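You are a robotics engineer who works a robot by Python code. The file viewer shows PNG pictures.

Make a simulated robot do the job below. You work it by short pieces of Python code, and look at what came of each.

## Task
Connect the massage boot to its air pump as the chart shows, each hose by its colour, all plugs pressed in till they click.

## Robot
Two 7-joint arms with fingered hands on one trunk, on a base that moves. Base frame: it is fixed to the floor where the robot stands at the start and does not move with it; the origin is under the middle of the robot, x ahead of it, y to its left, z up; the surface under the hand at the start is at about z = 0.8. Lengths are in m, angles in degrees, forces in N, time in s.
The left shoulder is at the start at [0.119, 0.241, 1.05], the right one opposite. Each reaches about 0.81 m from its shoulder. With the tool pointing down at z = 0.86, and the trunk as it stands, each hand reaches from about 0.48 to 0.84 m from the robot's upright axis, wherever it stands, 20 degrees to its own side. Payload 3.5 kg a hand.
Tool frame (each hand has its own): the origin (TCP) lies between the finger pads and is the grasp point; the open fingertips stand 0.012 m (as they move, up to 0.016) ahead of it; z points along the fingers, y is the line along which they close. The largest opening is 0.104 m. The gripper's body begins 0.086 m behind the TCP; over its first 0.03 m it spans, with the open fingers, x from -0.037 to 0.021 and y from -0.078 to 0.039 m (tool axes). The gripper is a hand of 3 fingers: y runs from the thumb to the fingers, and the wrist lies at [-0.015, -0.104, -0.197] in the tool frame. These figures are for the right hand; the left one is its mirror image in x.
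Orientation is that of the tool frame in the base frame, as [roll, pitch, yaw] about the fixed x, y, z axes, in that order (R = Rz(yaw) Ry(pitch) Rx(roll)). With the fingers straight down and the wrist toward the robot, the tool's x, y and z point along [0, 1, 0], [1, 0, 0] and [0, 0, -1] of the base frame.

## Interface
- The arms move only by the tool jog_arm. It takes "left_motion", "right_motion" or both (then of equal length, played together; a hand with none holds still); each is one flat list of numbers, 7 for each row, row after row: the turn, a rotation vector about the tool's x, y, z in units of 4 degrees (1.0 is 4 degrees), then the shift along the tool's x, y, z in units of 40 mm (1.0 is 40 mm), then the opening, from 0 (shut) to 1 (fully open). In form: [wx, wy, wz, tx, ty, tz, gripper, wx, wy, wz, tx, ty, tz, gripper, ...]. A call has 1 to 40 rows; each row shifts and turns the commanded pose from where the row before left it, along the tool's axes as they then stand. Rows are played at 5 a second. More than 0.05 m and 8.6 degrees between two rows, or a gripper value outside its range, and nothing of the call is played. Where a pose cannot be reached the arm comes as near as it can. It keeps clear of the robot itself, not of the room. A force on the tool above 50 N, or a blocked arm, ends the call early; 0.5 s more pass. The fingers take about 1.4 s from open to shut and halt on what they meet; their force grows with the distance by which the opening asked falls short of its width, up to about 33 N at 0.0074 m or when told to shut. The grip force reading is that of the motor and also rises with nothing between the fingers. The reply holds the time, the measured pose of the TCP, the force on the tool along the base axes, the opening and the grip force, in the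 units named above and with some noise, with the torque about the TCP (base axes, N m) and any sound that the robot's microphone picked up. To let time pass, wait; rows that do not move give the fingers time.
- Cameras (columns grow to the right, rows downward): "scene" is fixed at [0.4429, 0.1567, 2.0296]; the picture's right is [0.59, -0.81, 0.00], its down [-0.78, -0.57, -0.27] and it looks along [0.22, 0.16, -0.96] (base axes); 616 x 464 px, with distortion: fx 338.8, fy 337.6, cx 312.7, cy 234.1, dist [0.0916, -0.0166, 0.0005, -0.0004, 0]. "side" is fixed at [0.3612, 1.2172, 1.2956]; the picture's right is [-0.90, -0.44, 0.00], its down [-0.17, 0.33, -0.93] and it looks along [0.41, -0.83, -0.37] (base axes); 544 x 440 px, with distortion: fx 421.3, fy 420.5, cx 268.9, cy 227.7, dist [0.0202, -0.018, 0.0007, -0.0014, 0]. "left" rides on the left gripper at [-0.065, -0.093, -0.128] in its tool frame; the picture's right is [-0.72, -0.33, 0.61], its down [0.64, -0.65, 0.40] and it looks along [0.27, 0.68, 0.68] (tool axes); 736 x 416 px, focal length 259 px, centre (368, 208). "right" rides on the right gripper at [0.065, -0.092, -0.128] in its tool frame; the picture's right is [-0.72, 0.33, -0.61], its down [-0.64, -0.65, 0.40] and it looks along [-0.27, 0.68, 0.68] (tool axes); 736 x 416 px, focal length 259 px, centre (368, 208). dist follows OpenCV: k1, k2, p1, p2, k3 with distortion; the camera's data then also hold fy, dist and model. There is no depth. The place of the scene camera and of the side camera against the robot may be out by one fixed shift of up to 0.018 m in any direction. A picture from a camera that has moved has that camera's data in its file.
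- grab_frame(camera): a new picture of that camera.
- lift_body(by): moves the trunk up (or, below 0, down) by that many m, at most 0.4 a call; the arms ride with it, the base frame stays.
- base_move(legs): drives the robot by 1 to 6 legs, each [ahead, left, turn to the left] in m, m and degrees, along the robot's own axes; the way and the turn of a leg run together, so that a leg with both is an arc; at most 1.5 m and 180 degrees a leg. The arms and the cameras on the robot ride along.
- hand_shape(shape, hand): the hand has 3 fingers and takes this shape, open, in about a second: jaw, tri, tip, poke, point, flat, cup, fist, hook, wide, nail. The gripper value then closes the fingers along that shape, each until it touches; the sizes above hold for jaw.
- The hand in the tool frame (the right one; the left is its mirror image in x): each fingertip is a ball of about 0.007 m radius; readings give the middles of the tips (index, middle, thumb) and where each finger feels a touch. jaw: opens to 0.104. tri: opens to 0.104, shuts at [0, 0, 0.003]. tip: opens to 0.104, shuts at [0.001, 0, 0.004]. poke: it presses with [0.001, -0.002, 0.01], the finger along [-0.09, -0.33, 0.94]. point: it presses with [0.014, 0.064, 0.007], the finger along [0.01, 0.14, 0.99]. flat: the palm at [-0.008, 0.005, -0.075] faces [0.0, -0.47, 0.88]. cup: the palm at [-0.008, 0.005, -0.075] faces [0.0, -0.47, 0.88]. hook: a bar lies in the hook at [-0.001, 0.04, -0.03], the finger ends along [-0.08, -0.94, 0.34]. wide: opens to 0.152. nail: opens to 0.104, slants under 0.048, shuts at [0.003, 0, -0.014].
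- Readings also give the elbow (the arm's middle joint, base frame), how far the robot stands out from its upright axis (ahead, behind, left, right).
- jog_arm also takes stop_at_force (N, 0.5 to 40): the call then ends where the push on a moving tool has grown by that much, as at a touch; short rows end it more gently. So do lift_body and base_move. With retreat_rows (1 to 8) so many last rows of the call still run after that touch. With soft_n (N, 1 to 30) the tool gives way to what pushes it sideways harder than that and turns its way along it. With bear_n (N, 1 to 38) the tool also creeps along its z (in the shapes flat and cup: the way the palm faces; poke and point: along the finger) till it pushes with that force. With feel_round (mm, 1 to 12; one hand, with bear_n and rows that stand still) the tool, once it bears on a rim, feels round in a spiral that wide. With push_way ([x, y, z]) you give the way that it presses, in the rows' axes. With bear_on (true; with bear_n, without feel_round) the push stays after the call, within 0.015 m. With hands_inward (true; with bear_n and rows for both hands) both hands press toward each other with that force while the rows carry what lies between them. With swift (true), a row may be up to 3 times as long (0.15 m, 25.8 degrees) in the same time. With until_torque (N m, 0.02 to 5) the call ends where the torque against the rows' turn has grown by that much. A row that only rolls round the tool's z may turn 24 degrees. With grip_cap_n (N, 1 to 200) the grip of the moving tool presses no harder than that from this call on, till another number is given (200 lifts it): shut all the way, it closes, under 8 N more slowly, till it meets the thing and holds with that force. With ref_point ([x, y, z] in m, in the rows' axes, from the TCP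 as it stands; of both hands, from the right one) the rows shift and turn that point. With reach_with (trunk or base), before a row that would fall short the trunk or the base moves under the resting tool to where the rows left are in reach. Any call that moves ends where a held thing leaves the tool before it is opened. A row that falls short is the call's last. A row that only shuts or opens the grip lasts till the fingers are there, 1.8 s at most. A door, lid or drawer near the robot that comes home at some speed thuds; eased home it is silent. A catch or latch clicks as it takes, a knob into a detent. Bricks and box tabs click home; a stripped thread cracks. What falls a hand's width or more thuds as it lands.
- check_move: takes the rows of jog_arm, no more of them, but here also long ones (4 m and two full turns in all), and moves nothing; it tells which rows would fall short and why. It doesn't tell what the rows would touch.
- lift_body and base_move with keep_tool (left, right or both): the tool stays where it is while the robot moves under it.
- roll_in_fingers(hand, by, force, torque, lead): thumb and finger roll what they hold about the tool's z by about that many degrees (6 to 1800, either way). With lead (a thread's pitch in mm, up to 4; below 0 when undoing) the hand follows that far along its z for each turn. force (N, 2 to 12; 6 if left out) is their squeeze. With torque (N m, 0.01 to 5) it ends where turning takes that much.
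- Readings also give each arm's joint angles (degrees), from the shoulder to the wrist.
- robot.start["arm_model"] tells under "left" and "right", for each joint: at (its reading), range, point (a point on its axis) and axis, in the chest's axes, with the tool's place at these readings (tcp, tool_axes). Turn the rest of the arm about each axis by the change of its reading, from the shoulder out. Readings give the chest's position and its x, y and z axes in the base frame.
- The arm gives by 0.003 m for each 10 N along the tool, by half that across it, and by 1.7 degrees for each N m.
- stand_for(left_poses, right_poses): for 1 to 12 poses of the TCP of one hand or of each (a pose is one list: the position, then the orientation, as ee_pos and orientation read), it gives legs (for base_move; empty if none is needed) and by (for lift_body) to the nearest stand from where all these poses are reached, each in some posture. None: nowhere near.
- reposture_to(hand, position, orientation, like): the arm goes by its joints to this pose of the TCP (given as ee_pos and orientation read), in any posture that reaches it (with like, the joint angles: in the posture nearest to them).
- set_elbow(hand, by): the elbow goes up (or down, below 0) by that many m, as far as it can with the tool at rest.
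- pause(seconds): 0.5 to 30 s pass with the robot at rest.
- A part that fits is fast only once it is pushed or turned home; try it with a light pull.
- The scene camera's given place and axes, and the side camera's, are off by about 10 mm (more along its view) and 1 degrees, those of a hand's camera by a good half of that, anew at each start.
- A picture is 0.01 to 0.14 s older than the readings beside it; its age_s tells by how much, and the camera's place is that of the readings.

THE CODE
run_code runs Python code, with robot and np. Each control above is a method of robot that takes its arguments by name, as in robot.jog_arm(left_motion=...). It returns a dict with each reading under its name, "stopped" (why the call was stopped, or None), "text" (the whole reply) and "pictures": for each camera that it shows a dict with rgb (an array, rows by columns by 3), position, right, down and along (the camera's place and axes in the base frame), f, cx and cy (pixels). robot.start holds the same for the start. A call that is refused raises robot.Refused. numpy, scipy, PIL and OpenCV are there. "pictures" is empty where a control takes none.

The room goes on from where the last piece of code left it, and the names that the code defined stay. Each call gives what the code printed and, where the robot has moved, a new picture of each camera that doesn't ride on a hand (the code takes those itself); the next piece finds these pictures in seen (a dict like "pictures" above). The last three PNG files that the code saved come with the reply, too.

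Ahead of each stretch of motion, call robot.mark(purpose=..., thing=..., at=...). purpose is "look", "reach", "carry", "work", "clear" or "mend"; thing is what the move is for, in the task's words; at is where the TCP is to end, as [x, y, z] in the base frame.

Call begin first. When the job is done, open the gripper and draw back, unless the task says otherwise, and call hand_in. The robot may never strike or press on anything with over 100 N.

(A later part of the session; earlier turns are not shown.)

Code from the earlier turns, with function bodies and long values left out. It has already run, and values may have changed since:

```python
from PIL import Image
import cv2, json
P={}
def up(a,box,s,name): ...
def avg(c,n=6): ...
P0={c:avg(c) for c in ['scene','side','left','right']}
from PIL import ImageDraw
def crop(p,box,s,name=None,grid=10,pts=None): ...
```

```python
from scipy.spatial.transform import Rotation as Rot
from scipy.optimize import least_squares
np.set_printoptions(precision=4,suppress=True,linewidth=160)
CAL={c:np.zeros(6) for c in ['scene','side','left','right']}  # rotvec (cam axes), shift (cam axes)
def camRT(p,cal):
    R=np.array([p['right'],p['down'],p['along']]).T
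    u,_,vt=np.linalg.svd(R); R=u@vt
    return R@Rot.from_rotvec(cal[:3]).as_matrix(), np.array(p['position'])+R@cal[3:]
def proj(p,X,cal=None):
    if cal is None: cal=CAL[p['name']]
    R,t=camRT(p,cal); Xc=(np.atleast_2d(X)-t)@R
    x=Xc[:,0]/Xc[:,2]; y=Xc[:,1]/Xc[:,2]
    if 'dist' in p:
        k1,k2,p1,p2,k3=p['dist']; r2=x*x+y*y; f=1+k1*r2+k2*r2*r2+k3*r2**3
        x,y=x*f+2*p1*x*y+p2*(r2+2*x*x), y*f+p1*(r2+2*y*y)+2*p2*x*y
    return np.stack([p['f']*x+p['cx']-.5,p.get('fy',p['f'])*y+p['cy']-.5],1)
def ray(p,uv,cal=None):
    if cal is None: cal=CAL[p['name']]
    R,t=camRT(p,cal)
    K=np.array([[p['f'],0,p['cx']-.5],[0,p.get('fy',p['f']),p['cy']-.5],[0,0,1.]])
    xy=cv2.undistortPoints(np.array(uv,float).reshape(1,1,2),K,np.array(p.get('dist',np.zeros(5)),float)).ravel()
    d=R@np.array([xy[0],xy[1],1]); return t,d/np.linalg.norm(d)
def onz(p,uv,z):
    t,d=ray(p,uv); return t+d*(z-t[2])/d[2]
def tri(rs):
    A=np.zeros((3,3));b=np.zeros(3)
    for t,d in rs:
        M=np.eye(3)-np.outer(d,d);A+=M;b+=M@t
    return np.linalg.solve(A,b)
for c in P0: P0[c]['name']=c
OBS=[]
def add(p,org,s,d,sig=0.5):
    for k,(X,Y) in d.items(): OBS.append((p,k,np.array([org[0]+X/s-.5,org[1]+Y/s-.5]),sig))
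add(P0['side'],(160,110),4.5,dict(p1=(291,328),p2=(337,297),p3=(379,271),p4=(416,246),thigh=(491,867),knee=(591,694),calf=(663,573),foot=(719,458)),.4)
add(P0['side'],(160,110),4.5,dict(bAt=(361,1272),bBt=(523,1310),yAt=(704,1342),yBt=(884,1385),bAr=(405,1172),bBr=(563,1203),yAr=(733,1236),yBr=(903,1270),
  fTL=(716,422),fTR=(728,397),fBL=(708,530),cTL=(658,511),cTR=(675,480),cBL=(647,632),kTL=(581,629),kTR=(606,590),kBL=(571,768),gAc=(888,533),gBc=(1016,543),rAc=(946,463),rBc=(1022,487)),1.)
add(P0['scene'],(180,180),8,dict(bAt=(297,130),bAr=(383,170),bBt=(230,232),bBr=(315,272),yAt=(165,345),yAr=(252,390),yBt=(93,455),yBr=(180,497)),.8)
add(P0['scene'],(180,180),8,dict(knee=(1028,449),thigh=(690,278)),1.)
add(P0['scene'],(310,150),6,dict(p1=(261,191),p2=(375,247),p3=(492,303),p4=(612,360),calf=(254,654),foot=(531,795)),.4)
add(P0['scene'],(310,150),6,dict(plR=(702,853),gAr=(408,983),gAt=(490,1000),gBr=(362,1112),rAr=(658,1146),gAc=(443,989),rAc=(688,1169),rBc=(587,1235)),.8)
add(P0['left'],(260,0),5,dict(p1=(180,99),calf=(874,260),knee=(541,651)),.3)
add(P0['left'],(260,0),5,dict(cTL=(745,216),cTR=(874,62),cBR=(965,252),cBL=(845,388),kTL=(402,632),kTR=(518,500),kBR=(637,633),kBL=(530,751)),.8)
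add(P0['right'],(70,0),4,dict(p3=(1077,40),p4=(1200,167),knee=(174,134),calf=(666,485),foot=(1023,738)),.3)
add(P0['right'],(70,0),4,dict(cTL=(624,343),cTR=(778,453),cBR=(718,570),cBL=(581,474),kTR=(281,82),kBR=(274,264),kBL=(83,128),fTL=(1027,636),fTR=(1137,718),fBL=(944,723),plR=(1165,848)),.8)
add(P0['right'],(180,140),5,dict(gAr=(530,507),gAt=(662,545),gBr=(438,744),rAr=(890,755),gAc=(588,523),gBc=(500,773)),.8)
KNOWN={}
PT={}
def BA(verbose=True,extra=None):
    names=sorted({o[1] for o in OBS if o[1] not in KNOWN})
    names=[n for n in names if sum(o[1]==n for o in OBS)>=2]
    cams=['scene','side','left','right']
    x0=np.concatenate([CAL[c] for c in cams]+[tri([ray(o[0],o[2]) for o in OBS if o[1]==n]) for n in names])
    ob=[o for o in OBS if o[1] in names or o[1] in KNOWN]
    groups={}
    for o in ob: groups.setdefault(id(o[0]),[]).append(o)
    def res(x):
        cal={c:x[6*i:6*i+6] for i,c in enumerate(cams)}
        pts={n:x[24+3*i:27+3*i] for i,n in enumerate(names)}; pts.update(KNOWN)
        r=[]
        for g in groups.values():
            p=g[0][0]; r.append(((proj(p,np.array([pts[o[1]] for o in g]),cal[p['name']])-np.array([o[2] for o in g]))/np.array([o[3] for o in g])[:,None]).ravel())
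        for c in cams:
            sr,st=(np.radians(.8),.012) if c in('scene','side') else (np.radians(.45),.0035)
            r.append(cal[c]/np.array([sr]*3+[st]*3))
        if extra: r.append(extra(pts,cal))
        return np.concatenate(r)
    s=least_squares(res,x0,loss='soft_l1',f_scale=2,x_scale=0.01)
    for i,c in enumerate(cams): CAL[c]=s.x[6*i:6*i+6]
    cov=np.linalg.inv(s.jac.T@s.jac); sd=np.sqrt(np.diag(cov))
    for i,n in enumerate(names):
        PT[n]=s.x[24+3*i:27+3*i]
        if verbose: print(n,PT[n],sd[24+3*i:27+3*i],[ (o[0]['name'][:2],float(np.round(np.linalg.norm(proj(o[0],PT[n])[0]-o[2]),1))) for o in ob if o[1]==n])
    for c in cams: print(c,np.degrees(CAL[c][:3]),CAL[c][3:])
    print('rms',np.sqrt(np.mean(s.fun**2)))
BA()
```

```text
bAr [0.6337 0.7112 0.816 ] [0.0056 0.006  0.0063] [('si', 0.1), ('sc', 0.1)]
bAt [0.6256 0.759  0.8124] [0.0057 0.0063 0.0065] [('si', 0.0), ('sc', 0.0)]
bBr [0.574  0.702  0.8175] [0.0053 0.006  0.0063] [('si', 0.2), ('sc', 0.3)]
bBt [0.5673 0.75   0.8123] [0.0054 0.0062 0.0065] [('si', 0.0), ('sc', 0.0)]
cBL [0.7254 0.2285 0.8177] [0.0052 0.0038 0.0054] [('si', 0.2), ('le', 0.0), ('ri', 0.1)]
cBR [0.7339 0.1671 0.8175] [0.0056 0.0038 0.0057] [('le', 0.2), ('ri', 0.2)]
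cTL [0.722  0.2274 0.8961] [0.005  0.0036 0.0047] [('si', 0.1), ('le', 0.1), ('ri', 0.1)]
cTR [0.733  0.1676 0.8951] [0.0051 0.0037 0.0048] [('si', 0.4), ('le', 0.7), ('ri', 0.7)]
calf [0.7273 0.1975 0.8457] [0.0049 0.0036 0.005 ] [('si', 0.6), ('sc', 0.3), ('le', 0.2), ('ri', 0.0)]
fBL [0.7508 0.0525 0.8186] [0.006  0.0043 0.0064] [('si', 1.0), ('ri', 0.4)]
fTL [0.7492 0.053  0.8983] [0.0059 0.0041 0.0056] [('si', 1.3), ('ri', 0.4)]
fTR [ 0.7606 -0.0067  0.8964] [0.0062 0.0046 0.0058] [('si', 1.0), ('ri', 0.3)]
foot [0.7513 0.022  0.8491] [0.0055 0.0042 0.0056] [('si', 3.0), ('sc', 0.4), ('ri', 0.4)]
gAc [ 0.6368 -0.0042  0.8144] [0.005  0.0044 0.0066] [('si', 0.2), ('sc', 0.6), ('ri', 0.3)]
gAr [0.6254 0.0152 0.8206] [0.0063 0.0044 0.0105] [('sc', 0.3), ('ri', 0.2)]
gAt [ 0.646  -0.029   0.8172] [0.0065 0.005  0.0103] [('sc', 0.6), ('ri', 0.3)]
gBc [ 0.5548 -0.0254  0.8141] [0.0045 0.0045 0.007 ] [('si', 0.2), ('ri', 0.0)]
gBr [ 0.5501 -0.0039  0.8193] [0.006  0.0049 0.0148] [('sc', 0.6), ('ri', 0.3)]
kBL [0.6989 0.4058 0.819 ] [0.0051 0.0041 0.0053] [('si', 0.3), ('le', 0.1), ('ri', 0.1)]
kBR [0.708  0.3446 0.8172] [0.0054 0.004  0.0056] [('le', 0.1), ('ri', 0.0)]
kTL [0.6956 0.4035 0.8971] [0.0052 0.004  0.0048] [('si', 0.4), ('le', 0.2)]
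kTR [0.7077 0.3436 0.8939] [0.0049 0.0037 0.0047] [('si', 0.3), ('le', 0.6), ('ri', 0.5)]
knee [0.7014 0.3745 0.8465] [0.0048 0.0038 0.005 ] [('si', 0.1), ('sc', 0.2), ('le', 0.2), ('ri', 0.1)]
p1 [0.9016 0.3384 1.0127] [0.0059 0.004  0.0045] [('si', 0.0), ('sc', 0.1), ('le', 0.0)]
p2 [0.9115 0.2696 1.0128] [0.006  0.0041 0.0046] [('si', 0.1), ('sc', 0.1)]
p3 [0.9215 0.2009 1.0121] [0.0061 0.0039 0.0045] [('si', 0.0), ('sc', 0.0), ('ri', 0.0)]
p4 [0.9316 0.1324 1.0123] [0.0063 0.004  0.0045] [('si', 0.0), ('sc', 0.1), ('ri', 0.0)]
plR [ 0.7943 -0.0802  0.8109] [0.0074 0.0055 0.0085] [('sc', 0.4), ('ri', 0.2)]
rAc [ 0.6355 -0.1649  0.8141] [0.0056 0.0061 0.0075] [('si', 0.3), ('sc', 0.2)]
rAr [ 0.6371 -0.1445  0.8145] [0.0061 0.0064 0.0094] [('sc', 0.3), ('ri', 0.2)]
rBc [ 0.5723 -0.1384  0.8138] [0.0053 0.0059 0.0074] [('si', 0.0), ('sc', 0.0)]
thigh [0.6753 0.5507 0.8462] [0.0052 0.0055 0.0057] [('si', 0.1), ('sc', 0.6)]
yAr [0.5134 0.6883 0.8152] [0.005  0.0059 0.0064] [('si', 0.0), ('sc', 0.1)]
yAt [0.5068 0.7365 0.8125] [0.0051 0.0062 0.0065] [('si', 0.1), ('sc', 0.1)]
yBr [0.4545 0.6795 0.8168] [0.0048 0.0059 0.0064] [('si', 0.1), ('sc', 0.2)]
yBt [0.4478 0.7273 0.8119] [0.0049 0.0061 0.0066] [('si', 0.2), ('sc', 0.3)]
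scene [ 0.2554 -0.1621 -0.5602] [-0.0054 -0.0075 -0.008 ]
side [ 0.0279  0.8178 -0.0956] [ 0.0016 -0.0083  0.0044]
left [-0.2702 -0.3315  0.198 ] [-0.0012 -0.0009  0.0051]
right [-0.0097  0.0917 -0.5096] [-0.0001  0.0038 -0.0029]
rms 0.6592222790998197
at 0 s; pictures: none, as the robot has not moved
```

```python
TH=np.radians(8.35)
N=np.array([np.cos(TH),np.sin(TH),0]);V=np.array([-np.sin(TH),np.cos(TH),0]);Z=np.array([0,0,1.])
def uvz(p): return np.array([p@N,p@V,p[2]])
def W(u,v,z): return u*N+v*V+z*Z
for k in PT: 
    if len(k)!=3 or k[0] in 'bygr': print(k,uvz(PT[k]))
def unit(a): a=np.array(a,float); return a/np.linalg.norm(a)
def gR(hand,d,al,roll=0):
    d=unit(d); a=np.radians(al); zz=unit(Z-d*(d@Z))
    z=-np.cos(a)*zz+np.sin(a)*d; x=np.cos(a)*d+np.sin(a)*zz
    if hand=='right': x=-x
    R=np.array([x,np.cross(z,x),z]).T
    return Rot.from_rotvec(d*np.radians(roll)).as_matrix()@R
def rpy(R): return Rot.from_matrix(R).as_euler('xyz',degrees=True)
def Rof(o): return Rot.from_euler('xyz',o,degrees=True).as_matrix()
def pose(p,R): return [float(a) for a in list(p)+list(rpy(R))]
for al in (20,35):
    print('alpha',al)
    S={'g pick':('right',[pose(PT['gAc'],gR('right',-V,al)),pose(PT['gBc'],gR('right',-V,al))]),
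       'knee':('right',[pose(PT['knee']-.02*N,gR('right',N,al))]),
       'p3':('right',[pose(PT['p3']-.02*N,gR('right',N,al))]),
       'y pick':('left',[pose(PT['yAr'],gR('left',V,al)),pose(PT['yBr'],gR('left',V,al))]),
       'calf':('left',[pose(PT['calf']-.02*N,gR('left',N,al))]),
       'p2':('left',[pose(PT['p2']-.02*N,gR('left',N,al))])}
    for k,(h,ps) in S.items():
        r=robot.stand_for(**{h+'_poses':ps}); print(k,r['text'] if r else r)
    r=robot.stand_for(right_poses=S['g pick'][1]+S['knee'][1]+S['p3'][1]); print('all green',r)
    r=robot.stand_for(left_poses=S['y pick'][1]+S['calf'][1]+S['p2'][1]); print('all yellow',r)
```

```text
bAr [0.7303 0.6116 0.816 ]
bAt [0.7292 0.6601 0.8124]
bBr [0.6698 0.6113 0.8175]
bBt [0.6702 0.6597 0.8123]
calf [0.7483 0.0898 0.8457]
foot [ 0.7465 -0.0873  0.8491]
gAc [ 0.6295 -0.0966  0.8144]
gAr [ 0.621  -0.0758  0.8206]
gAt [ 0.635  -0.1225  0.8172]
gBc [ 0.5452 -0.1057  0.8141]
gBr [ 0.5437 -0.0838  0.8193]
knee [0.7483 0.2686 0.8465]
p1 [0.9412 0.2039 1.0127]
p2 [0.941  0.1344 1.0128]
p3 [0.9409 0.065  1.0121]
p4 [ 0.9409 -0.0043  1.0123]
rAc [ 0.6048 -0.2554  0.8141]
rAr [ 0.6094 -0.2354  0.8145]
rBc [ 0.5461 -0.22    0.8138]
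thigh [0.7481 0.4468 0.8462]
yAr [0.6079 0.6064 0.8152]
yAt [0.6084 0.6551 0.8125]
yBr [0.5484 0.6063 0.8168]
yBt [0.5487 0.6545 0.8119]
alpha 20
g pick legs: []
by: -0.1
knee legs: [[0.225, 0.15, 0.0]]
by: 0.0
p3 legs: [[0.375, 0.15, 0.0]]
by: 0.1
y pick legs: []
by: -0.1
calf legs: [[0.075, 0.0, 0.0]]
by: 0.0
p2 legs: [[0.3, 0.0, 0.0]]
by: 0.0
all green {'stopped': None, 'text': 'legs: [[0.3, 0.225, 0.0], [0.0, 0.0, 15.0]]\nby: 0.2', 'legs': [[0.3, 0.225, 0.0], [0.0, 0.0, 15.0]], 'by': 0.2, 'pictures': {}}
all yellow {'stopped': None, 'text': 'legs: [[0.225, 0.075, 0.0], [0.0, 0.0, -15.0]]\nby: 0.0', 'legs': [[0.225, 0.075, 0.0], [0.0, 0.0, -15.0]], 'by': 0.0, 'pictures': {}}
alpha 35
g pick legs: [[0.075, 0.0, 0.0]]
by: 0.0
knee legs: [[0.15, 0.15, 0.0]]
by: -0.1
p3 legs: [[0.225, 0.15, 0.0], [0.0, 0.0, 15.0]]
by: 0.0
y pick legs: []
by: 0.0
calf legs: []
by: -0.1
p2 legs: [[0.225, 0.0, 0.0]]
by: 0.0
all green {'stopped': None, 'text': 'legs: [[0.3, 0.225, 0.0]]\nby: 0.2', 'legs': [[0.3, 0.225, 0.0]], 'by': 0.2, 'pictures': {}}
all yellow {'stopped': None, 'text': 'legs: [[0.225, 0.0, 0.0]]\nby: 0.0', 'legs': [[0.225, 0.0, 0.0]], 'by': 0.0, 'pictures': {}}
at 0 s; pictures: scene, side
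```

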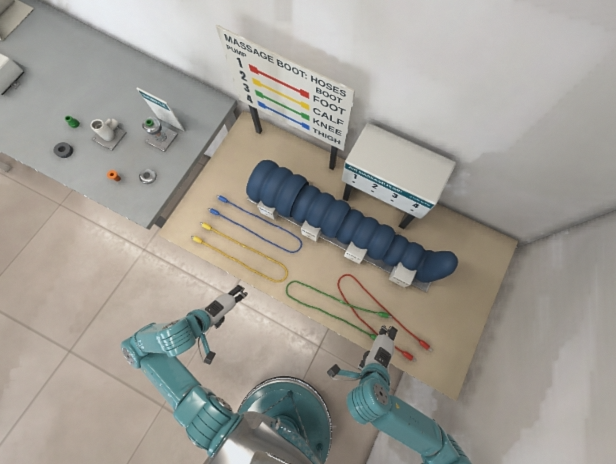

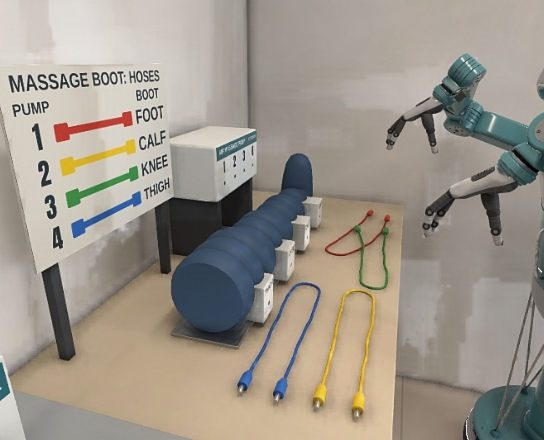

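```python
AM=robot.start['arm_model']
def rodr(a,t):
    K=np.array([[0,-a[2],a[1]],[a[2],0,-a[0]],[-a[1],a[0],0]]); return np.eye(3)+np.sin(t)*K+(1-np.cos(t))*K@K
AX={h:np.array([unit(a) for a in AM[h]['axis']]) for h in AM}
def fk(h,q):
    m=AM[h];R=np.eye(3);t=np.zeros(3);P=[];A=[]
    for i in range(7):
        a=AX[h][i];p=np.array(m['point'][i]);P.append(R@p+t);A.append(R@a)
        Ri=rodr(a,np.radians(q[i]-m['at'][i])); t=t+R@(p-Ri@p); R=R@Ri
    return R@np.array(m['tcp'])+t,R@np.array(m['tool_axes']).T,np.array(P),np.array(A)
def ik(h,p,R,q0,it=60):
    lo,hi=np.array(AM[h]['range']).T; q=np.array(q0,float); mid=(lo+hi)/2;hw=(hi-lo)/2
    for k in range(it):
        pp,RR,P,A=fk(h,q)
        e=np.concatenate([p-pp,.3*Rot.from_matrix(R@RR.T).as_rotvec()])
        J=np.concatenate([np.cross(A,pp-P).T,.3*A.T])
        Ji=J.T@np.linalg.inv(J@J.T+1e-4*np.eye(6))
        g=-((q-mid)/hw)**7*.6 if k<it-12 else np.zeros(7)
        dq=Ji@e+(np.eye(7)-Ji@J)@g
        dq*=min(1,.35/max(1e-9,np.abs(dq).max()))
        q=np.clip(q+np.degrees(dq),lo,hi)
    return q,np.linalg.norm(e),np.min(np.minimum(q-lo,hi-q)),P
def chest(u,v,hd,zc,pitch=0):
    Rb=Rot.from_euler('z',np.degrees(TH)+hd,degrees=True).as_matrix()
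    return W(u,v,zc)+Rb@np.array([.356*np.sin(np.radians(pitch)),0,0]),Rb@Rot.from_euler('y',pitch,degrees=True).as_matrix()
QS={'right':[[40,40,-30,90,30,-40,40],[60,60,-60,70,0,0,0]],'left':[[40,40,30,90,-30,-40,-40],[60,60,60,70,0,0,0]]}
def tryik(h,p,R,C):
    best=None
    for q0 in QS[h]:
        q,e,m,P=ik(h,C[1].T@(p-C[0]),C[1].T@R,q0)
        sc=m if e<.002 else -e*1000
        if best is None or sc>best[0]: best=(sc,q,P@C[1].T+C[0])
    return best
al=20
TG={'gA':('right',PT['gAc'],gR('right',-V,al)),'gB':('right',PT['gBc'],gR('right',-V,al)),'rA':('right',PT['rAc'],gR('right',-V-.4*N,al)),'rB':('right',PT['rBc'],gR('right',-V-.2*N,al)),
    'kneeR':('right',PT['knee']-.02*N,gR('right',N,al)),'foot':('right',PT['foot']-.02*N,gR('right',N,al)),'p3':('right',PT['p3']-.02*N,gR('right',N,al)),'p1':('right',PT['p1']-.02*N,gR('right',N,al)),
    'yA':('left',PT['yAr']+.015*V,gR('left',V,al)),'yB':('left',PT['yBr']+.015*V,gR('left',V,al)),'bA':('left',PT['bAr']+.015*V,gR('left',V,al)),'bB':('left',PT['bBr']+.015*V,gR('left',V,al)),
    'calf':('left',PT['calf']-.02*N,gR('left',N,al)),'thigh':('left',PT['thigh']-.02*N,gR('left',N,al)),'p2':('left',PT['p2']-.02*N,gR('left',N,al)),'p4':('left',PT['p4']-.02*N,gR('left',N,al))}
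print('                          ',' '.join('%5s'%k for k in TG))
import time;t0=time.time()
for u,v,hd,zc,pi in [(0,0,-8.35,1.056,16),(.2,.15,0,1.056,16),(.25,.15,0,1.056,16),(.3,.15,0,1.056,16),(.3,.15,0,1.15,0),(.3,.15,0,1.25,0),(.35,.15,0,1.15,0),(.35,.15,0,1.25,0),(.3,.15,0,1.25,16),(.25,.15,0,1.2,16)]:
    C=chest(u,v,hd,zc,pi)
    print('%5.2f %5.2f %4.0f %5.2f %3.0f  '%(u,v,hd,zc,pi),' '.join('%5.0f'%tryik(*TG[k],C)[0] for k in TG))
print(time.time()-t0)
print([uvz(onz(P0['scene'],uv,.805)) for uv in [(457,400),(518,242),(245,112),(159,236)]])
```

```text
gA    gB    rA    rB kneeR  foot    p3    p1    yA    yB    bA    bB  calf thigh    p2    p4
 0.00  0.00   -8  1.06  16      25    27    25    25  -268   -17  -260  -309    50    53   -11    42    41   -43  -153  -153
 0.20  0.15    0  1.06  16     -28  -178   -10  -172    32    31    30   -22     6   -21    29    17    40    37   -10   -85
 0.25  0.15    0  1.06  16    -110  -222   -89  -385    33    20    39    24   -11   -63    19     8    30    26    30   -66
 0.30  0.15    0  1.06  16    -200  -497  -175  -337    30     9    42    32   -55   -85    10     1    20    15    38    13
 0.30  0.15    0  1.15   0       5   -77     7   -56    31    35    41    11    13     5    35    23    36    41    21   -71
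 0.30  0.15    0  1.25   0      20     9    22    11    28    46    41    12    27    20    45    37    32    49    21   -80
 0.35  0.15    0  1.15   0     -29  -135   -13  -121    33    24    51    29     7     1    25    15    34    30    33     5
 0.35  0.15    0  1.25   0      13     5    15     7    31    35    52    29    22    17    39    29    34    41    32     5
 0.30  0.15    0  1.25  16       7     2     9     3    32    25    55    36    17    14    30    22    35    31    38    17
 0.25  0.15    0  1.20  16       4   -53     5   -35    32    28    52    29    13     7    31    21    37    34    32     5
11.96889042854309
[array([ 0.5008, -0.4125,  0.805 ]), array([ 1.1008, -0.4128,  0.805 ]), array([1.1036, 0.7602, 0.805 ]), array([0.494, 0.761, 0.805])]
at 0 s; pictures: none, as the robot has not moved
```

```python
cw=tri([ray(P0['side'],(248,60)),ray(P0['scene'],(600,215))]);print('corner',uvz(cw))
t,d=ray(P0['side'],(248,60)); t2,d2=ray(P0['scene'],(600,215))
A=np.array([d[:2],-d2[:2]]).T; s=np.linalg.solve(A,(t2-t)[:2]); print(uvz(t+s[0]*d))
pts=[[r*np.cos(a),r*np.sin(a),z] for r,z in [(.24,.2)] for a in np.arange(0,6.28,.4)]+[[0,0,z] for z in (.2,.4,.6,.8,1.)]
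crop(P0['scene'],(110,270,480,464),3.5,'a.png',grid=20,pts=proj(P0['scene'],np.array(pts)))
r0=robot.start
ft=[]
for h in('left','right'):
    R=Rof(r0[h+'_orientation']); ft+= [np.array(r0[h+'_ee_pos'])+R@np.array(f) for f in r0[h+'_fingertips']]
pts=[[x,0,z] for x in (0.1,.15,.2) for z in (.3,.5,.7,.8,.9)]
crop(P0['side'],(370,40,544,440),3.5,'b.png',grid=20,pts=proj(P0['side'],np.array(pts+ft)))
im=Image.new('RGB',(1400,800))
im.paste(crop(P0['left'],(300,160,460,416),3,pts=proj(P0['left'],np.array(ft[:3]))),(0,0))
im.paste(crop(P0['right'],(280,160,440,416),3,pts=proj(P0['right'],np.array(ft[3:]))),(600,0));im.save('c.png')
```

```text
corner [ 1.0391 -0.3465  1.28  ]
[ 1.1059 -0.4379  1.2943]
at 0 s; pictures: a.png, b.png, c.png
```

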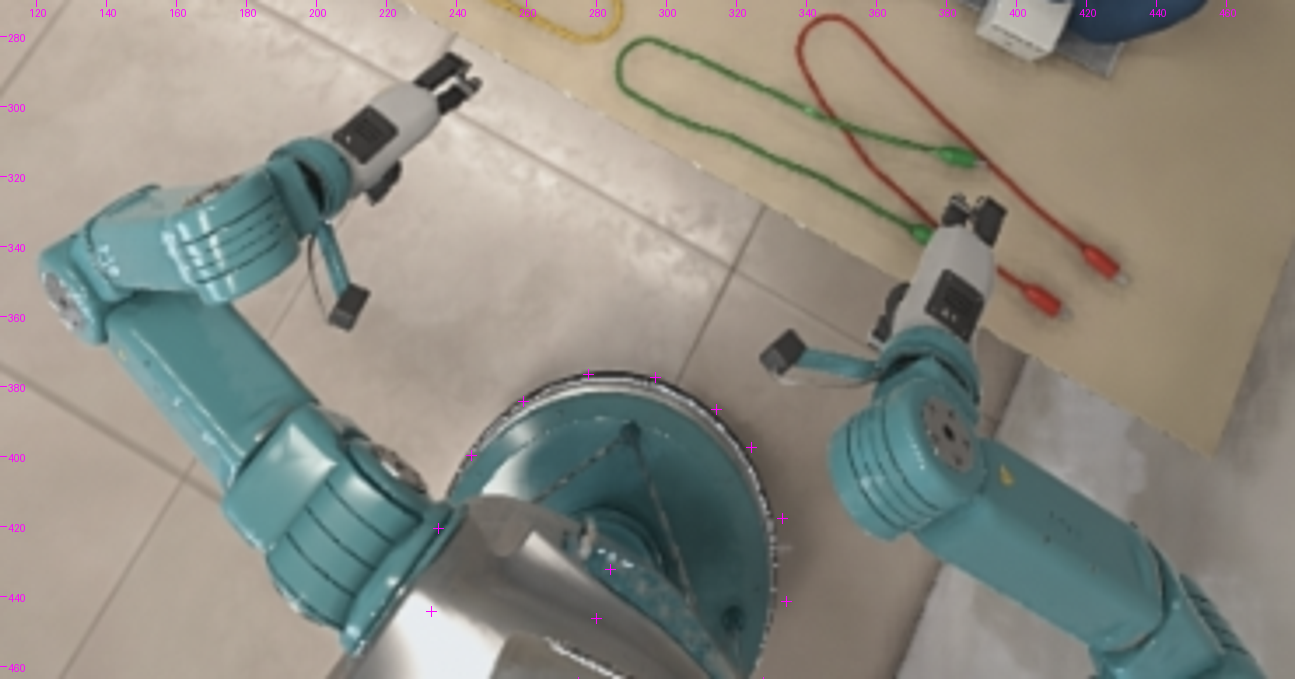

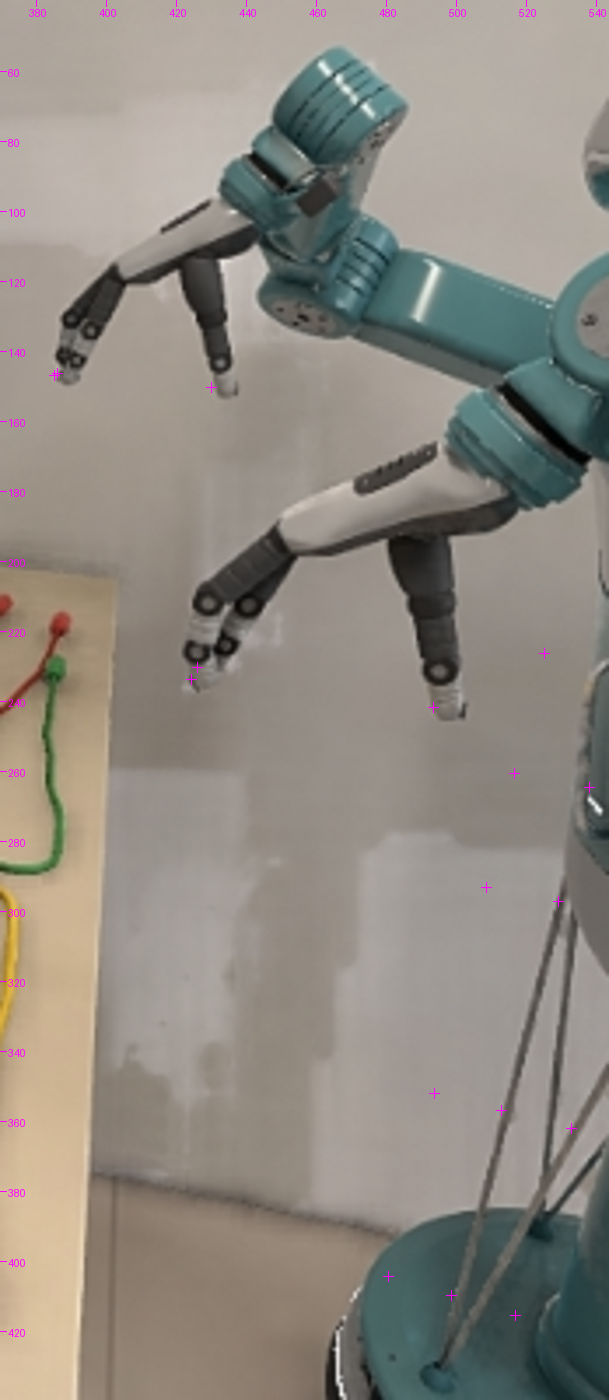

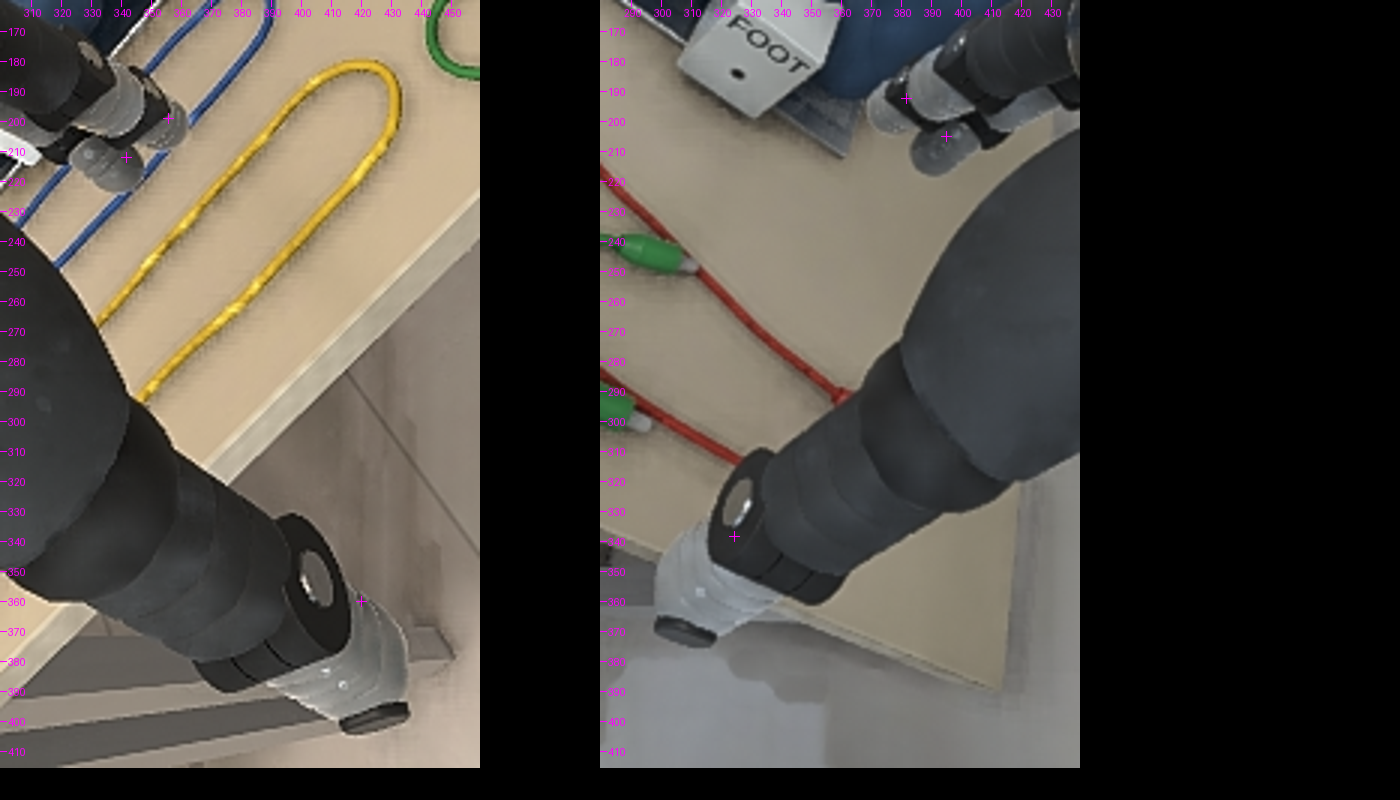

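```python
for i,n in enumerate(['Li0','Lm0','Lt0','Ri0','Rm0','Rt0']): KNOWN[n]=ft[i]
def addpx(p,d,sig):
    for k,uv in d.items(): OBS.append((p,k,np.array(uv,float),sig))
addpx(P0['right'],dict(Ri0=(376,196),Rm0=(391,210)),1.5)
addpx(P0['left'],dict(Li0=(354,201),Lm0=(339,215)),1.5)
addpx(P0['side'],dict(Rt0=(433.5,149.5),Lt0=(497,241.5),Li0=(426.5,233.5),Ri0=(389,146.5)),1.)
BA(False)
for k in ['p1','p4','knee','calf','gAc','gBc','yAt']: print(k,uvz(PT[k]))
robot.mark(purpose='reach',thing='green hose plug',at=[float(a) for a in PT['gAc']])
S=robot.lift_body(by=0.2);print(S['text'])
```

```text
scene [ 0.3535 -0.0983 -0.9975] [-0.0028 -0.0088 -0.0097]
side [-0.0936  0.2866 -0.1077] [ 0.0063 -0.0112  0.005 ]
left [-0.0739 -0.5044 -0.0855] [ 0.0005 -0.0024  0.0092]
right [ 0.0514  0.0943 -0.8076] [0.0038 0.0005 0.0008]
rms 0.7139143088733999
p1 [0.9469 0.2034 1.0127]
p4 [ 0.9486 -0.0052  1.012 ]
knee [0.7535 0.2672 0.8454]
calf [0.7548 0.0878 0.8445]
gAc [ 0.6373 -0.1006  0.8116]
gBc [ 0.5524 -0.1102  0.8111]
yAt [0.6102 0.6526 0.8119]
clock: 3.0
left_ee_pos: [0.3554, 0.3989, 1.1961]
left_orientation: [179.9, 0.0, 90.2]
left_contact_force: [0.9, -0.5, 0.0]
left_ft_torque: [-0.01, -0.01, 0.03]
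left_grip_width: 0.1039
left_grasp_force: 0.1
left_shape: jaw
left_fingertips: [[-0.0053, 0.0581, 0.0031], [0.0113, 0.0596, 0.0043], [-0.0008, -0.059, 0.0025]]
left_joint angles: [15.6, 77.0, 32.5, 130.0, 84.2, -101.2, 33.0]
left_elbow: [0.0883, 0.5339, 1.2054]
right_ee_pos: [0.5172, 0.0067, 1.2757]
right_orientation: [-179.9, 0.0, 90.0]
right_contact_force: [-0.4, 0.6, 0.0]
right_ft_torque: [-0.02, -0.02, -0.03]
right_grip_width: 0.1035
right_grasp_force: 0.0
right_shape: jaw
right_fingertips: [[0.006, 0.0582, 0.003], [-0.0104, 0.0592, 0.0039], [0.0, -0.0589, 0.0021]]
right_joint angles: [101.8, 0.6, -52.4, 79.5, 49.2, -115.0, 58.9]
right_elbow: [0.3518, -0.2177, 1.302]
trunk travel left (down, up): [-0.35, 0.404]
robot x, y, heading: [0.0011, 0.0033, 0.1]
stands out: [0.594, 0.24, 0.608, 0.306]
chest position: [0.0327, -0.0012, 1.2534]
chest axes: [[0.9957, 0.0, -0.0932], [0.0, 1.0, 0.0], [0.0932, 0.0, 0.9957]]
at 3 s; pictures: scene, side
```

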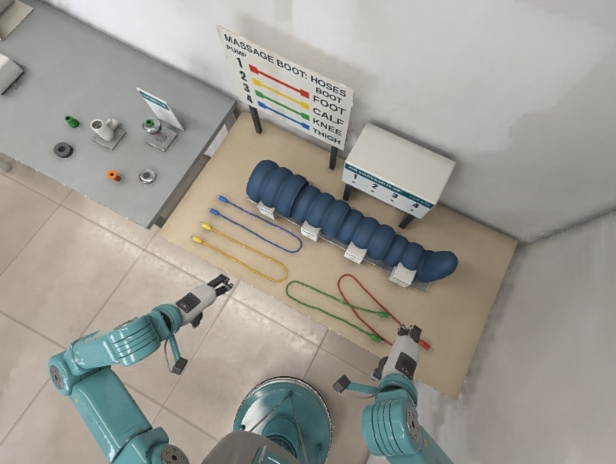

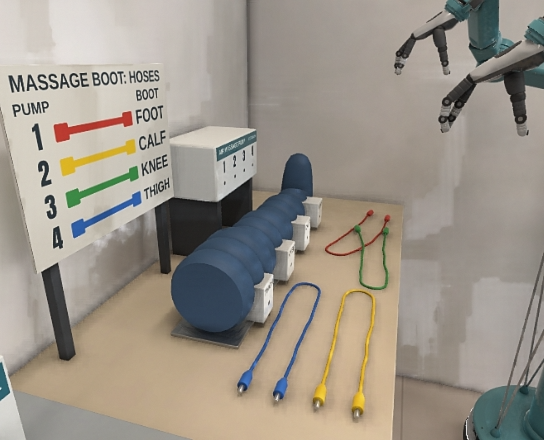

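```python
def snap(c,n=4):
    p=avg(c,n);p['name']=c;return p
SOCK=['p1','p2','p3','p4','thigh','knee','calf','foot']
def blob(p,uv,rad=7,name=None):
    g=p['rgb'].astype(float).mean(2);H,Wd=g.shape
    u,v=int(round(uv[0])),int(round(uv[1]))
    if u<rad+1 or v<rad+1 or u>=Wd-rad-1 or v>=H-rad-1: return None
    w=g[v-rad:v+rad+1,u-rad:u+rad+1]
    bg=np.percentile(w,70);mn=w.min()
    if bg-mn<45 or bg<110: return None
    from scipy import ndimage as ndi
    lab,n=ndi.label(w<(bg+mn)/2)
    best=None
    for i in range(1,n+1):
        m=lab==i
        if m[0].any() or m[-1].any() or m[:,0].any() or m[:,-1].any(): continue
        m2=ndi.binary_dilation(m,iterations=1)
        wt=np.clip((bg-w)/(bg-mn)*1.3-.15,0,1)*m2
        yy,xx=np.mgrid[:w.shape[0],:w.shape[1]]
        c=np.array([(wt*xx).sum(),(wt*yy).sum()])/wt.sum()+[u-rad,v-rad]
        d=np.linalg.norm(c-uv)
        if best is None or d<best[0]: best=(d,c,wt.sum())
    return best
def findsocks(p,names=SOCK,addit=True,tol=5):
    out={}
    R,t=camRT(p,CAL[p['name']])
    for k in names:
        dep=(PT[k]-t)@R[:,2]
        if dep<.05: continue
        uv=proj(p,PT[k])[0]
        b=blob(p,uv,rad=int(max(6,p['f']*.0045/dep*1.6+4)))
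        if b and b[0]<tol:
            out[k]=b[1]; print(p['name'],k,np.round(b[1],1),'off',np.round(b[1]-uv,1),'area %.0f'%b[2],'dep %.2f'%dep)
    if addit: addpx(p,out,.3)
    return out
P1={c:snap(c) for c in['left','right']}
for c in P1:
    o=findsocks(P1[c],addit=False); crop(P1[c],(0,0,736,416),2,c+'.png',grid=20,pts=list(o.values()))
print('                          ',' '.join('%5s'%k for k in TG))
for u,v,hd,zc,pi in [(.3,.15,0,1.253,5.3),(.33,.15,0,1.253,5.3),(.33,.1,0,1.253,5.3),(.33,.2,0,1.253,5.3),(.33,.15,-8.35,1.253,5.3),(.33,.2,-8.35,1.253,5.3),(.33,.15,10,1.253,5.3)]:
    C=chest(u,v,hd,zc,pi)
    print('%5.2f %5.2f %4.0f %5.2f %3.0f  '%(u,v,hd,zc,pi),' '.join('%5.0f'%tryik(*TG[k],C)[0] for k in TG))
```

```text
left p1 [360.7  91.5] off [-0.3 -1. ] area 10 dep 0.64
left p2 [379.6  68.5] off [-0.2 -1.1] area 10 dep 0.63
left p3 [399.1  44.7] off [-0.4 -1.4] area 11 dep 0.62
left p4 [419.5  19.9] off [-0.1 -1.4] area 12 dep 0.61
left thigh [370.  233.1] off [-0.6 -0.4] area 6 dep 0.66
left knee [419.3 180.3] off [-0.3 -0.6] area 7 dep 0.63
left calf [473.7 122.1] off [ 0.  -0.9] area 8 dep 0.60
left foot [533.9  57.7] off [ 0.6 -0.6] area 10 dep 0.57
right p1 [230.9  41.3] off [-0.  -1.3] area 13 dep 0.52
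right p2 [262.1  67.1] off [ 0.1 -1.2] area 11 dep 0.55
right p3 [290.4  90.5] off [ 0.3 -1.4] area 9 dep 0.58
right p4 [316.3 111.9] off [ 0.2 -1.1] area 8 dep 0.60
right knee [117.7 122.2] off [-0.4 -0.8] area 10 dep 0.49
right calf [210.5 177.9] off [-0.1 -0.9] area 7 dep 0.56
right foot [283.3 221.6] off [ 0.2 -0.7] area 6 dep 0.62
                              gA    gB    rA    rB kneeR  foot    p3    p1    yA    yB    bA    bB  calf thigh    p2    p4
 0.30  0.15    0  1.25   5      15     6    17     8    30    38    49    26    23    18    42    32    37    44    29   -66
 0.33  0.15    0  1.25   5      12     5    14     6    32    32    51    32    21    16    37    27    38    38    33    10
 0.33  0.10    0  1.25   5      15     7    12     5    22    30    46    22    28    24    44    35    37    45    40    21
 0.33  0.20    0  1.25   5      11     4    17    10    41    37    54    40    15    10    31    22    30    34    27   -71
 0.33  0.15   -8  1.25   5      16     7    18     9    22    39    38    15    19    17    33    25    35    33    45    25
 0.33  0.20   -8  1.25   5      15     6    21    12    31    43    45    24    13    10    27    19    36    28    38    15
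 0.33  0.15   10  1.25   5       7     3    10     5    42    25    53    49    24    18    44    33    28    47    18  -196
at 3 s; pictures: left.png, right.png
```

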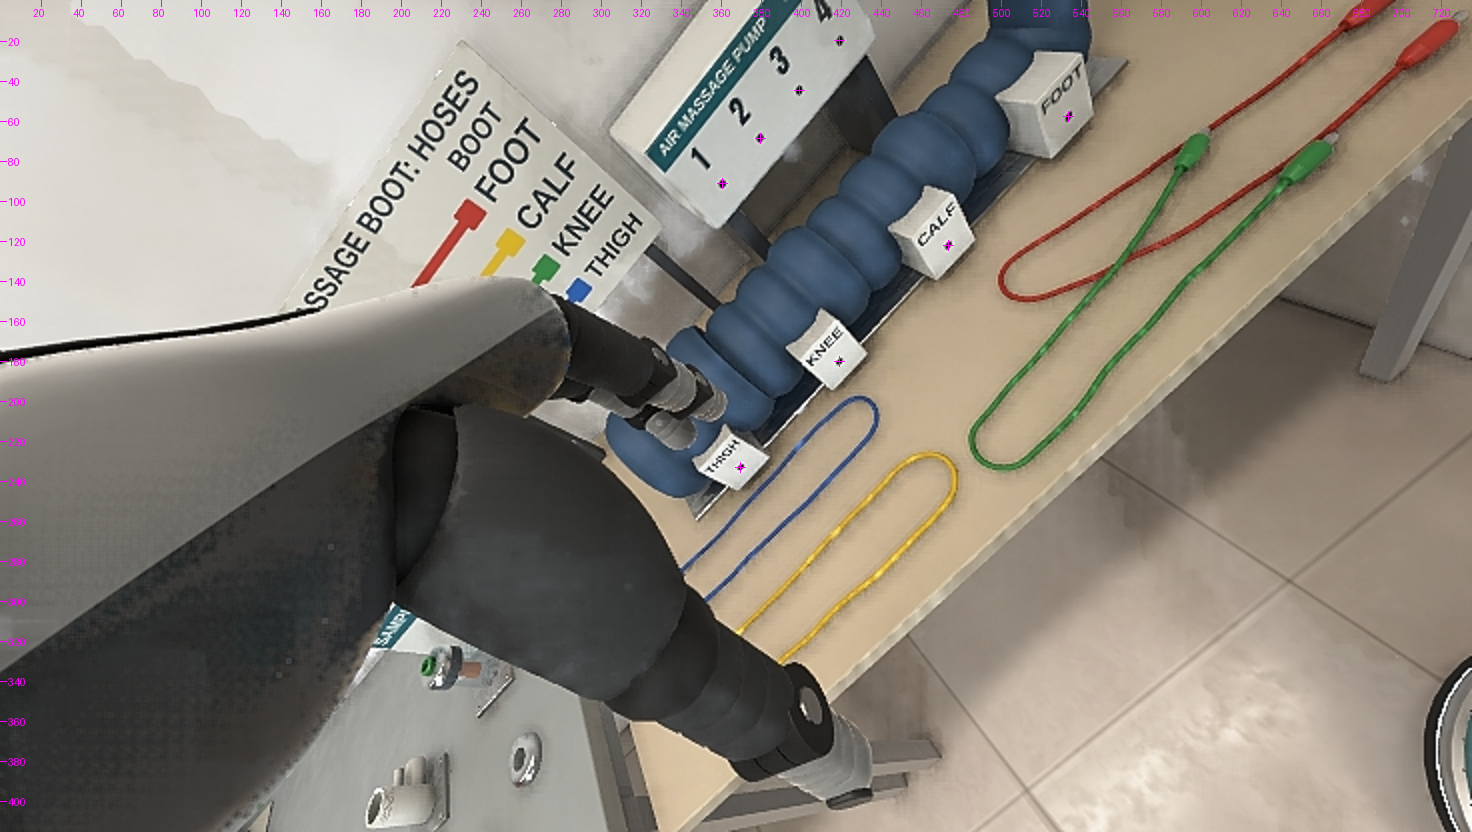

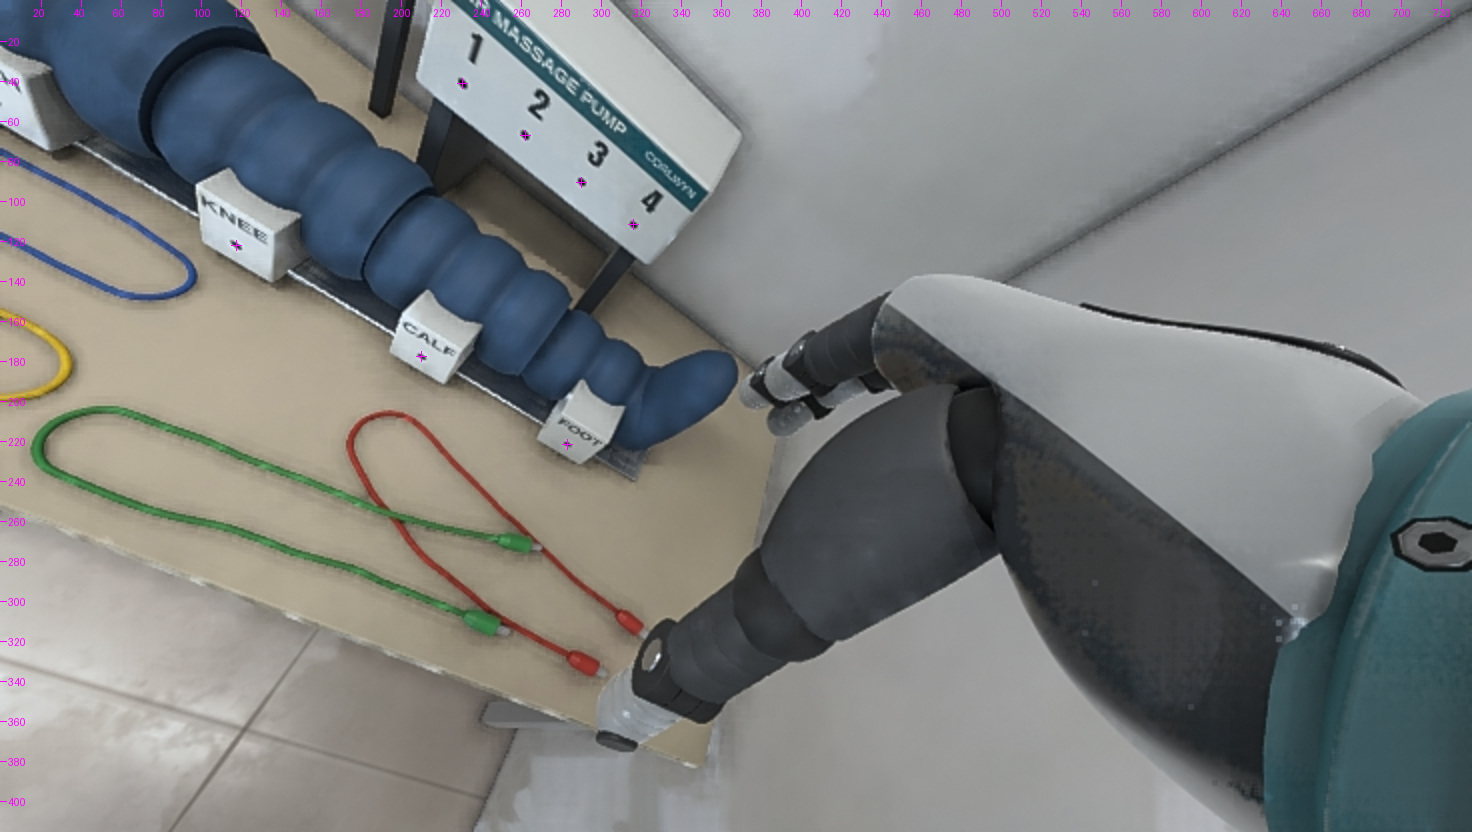

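```python
for c in P1: findsocks(P1[c])
S=robot.base_move(legs=[[0.305,0.19,0]]);print(S['text'])
P2={c:snap(c) for c in['left','right']}
for c in P2:
    o=findsocks(P2[c],addit=False,tol=8); crop(P2[c],(0,0,736,416),2,c+'.png',grid=20,pts=list(o.values()))
```

```text
left p1 [360.7  91.5] off [-0.3 -1. ] area 10 dep 0.64
left p2 [379.6  68.5] off [-0.2 -1.1] area 10 dep 0.63
left p3 [399.1  44.7] off [-0.4 -1.4] area 11 dep 0.62
left p4 [419.5  19.9] off [-0.1 -1.4] area 12 dep 0.61
left thigh [370.  233.1] off [-0.6 -0.4] area 6 dep 0.66
left knee [419.3 180.3] off [-0.3 -0.6] area 7 dep 0.63
left calf [473.7 122.1] off [ 0.  -0.9] area 8 dep 0.60
left foot [533.9  57.7] off [ 0.6 -0.6] area 10 dep 0.57
right p1 [230.9  41.3] off [-0.  -1.3] area 13 dep 0.52
right p2 [262.1  67.1] off [ 0.1 -1.2] area 11 dep 0.55
right p3 [290.4  90.5] off [ 0.3 -1.4] area 9 dep 0.58
right p4 [316.3 111.9] off [ 0.2 -1.1] area 8 dep 0.60
right knee [117.7 122.2] off [-0.4 -0.8] area 10 dep 0.49
right calf [210.5 177.9] off [-0.1 -0.9] area 7 dep 0.56
right foot [283.3 221.6] off [ 0.2 -0.7] area 6 dep 0.62
clock: 5.7
left_ee_pos: [0.6611, 0.5883, 1.1965]
left_orientation: [179.9, 0.1, 90.3]
left_contact_force: [-0.2, 0.2, -0.1]
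left_ft_torque: [-0.01, -0.01, -0.01]
left_grip_width: 0.1039
left_grasp_force: 0.1
left_shape: jaw
left_fingertips: [[-0.0053, 0.0581, 0.0031], [0.0113, 0.0596, 0.0043], [-0.0008, -0.059, 0.0025]]
left_joint angles: [15.7, 77.1, 32.5, 130.0, 84.4, -101.2, 33.1]
left_elbow: [0.3905, 0.7277, 1.2044]
right_ee_pos: [0.8236, 0.1974, 1.276]
right_orientation: [-179.9, 0.1, 90.2]
right_contact_force: [-0.9, 0.0, -0.2]
right_ft_torque: [-0.01, 0.02, 0.04]
right_grip_width: 0.1035
right_grasp_force: 0.0
right_shape: jaw
right_fingertips: [[0.006, 0.0582, 0.003], [-0.0104, 0.0592, 0.0039], [0.0, -0.0589, 0.0021]]
right_joint angles: [101.9, 0.6, -52.4, 79.6, 49.2, -115.0, 59.0]
right_elbow: [0.6582, -0.0303, 1.3022]
trunk travel left (down, up): [-0.347, 0.407]
robot x, y, heading: [0.306, 0.1918, 0.2]
stands out: [0.594, 0.24, 0.609, 0.306]
chest position: [0.3402, 0.1898, 1.2532]
chest axes: [[0.9956, 0.0032, -0.0933], [-0.0032, 1.0, -0.0003], [0.0933, 0.0006, 0.9956]]
left p1 [514.8  63.9] off [-0.8 -0.5] area 23 dep 0.38
left p2 [552.   23.8] off [-0.8 -0.5] area 26 dep 0.37
left thigh [524.5 300. ] off [-0.8 -0. ] area 6 dep 0.40
left knee [621.9 215.6] off [-0.1 -0. ] area 9 dep 0.37
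right p1 [197.5 198.4] off [ 1.9 -2.3] area 13 dep 0.37
right p2 [243.1 224.1] off [ 1.8 -2.2] area 10 dep 0.39
right p3 [283.1 246.7] off [ 1.7 -2.2] area 9 dep 0.42
right p4 [318.5 266.6] off [ 1.5 -2. ] area 8 dep 0.44
at 6 s; pictures: scene, side, left.png, right.png
```

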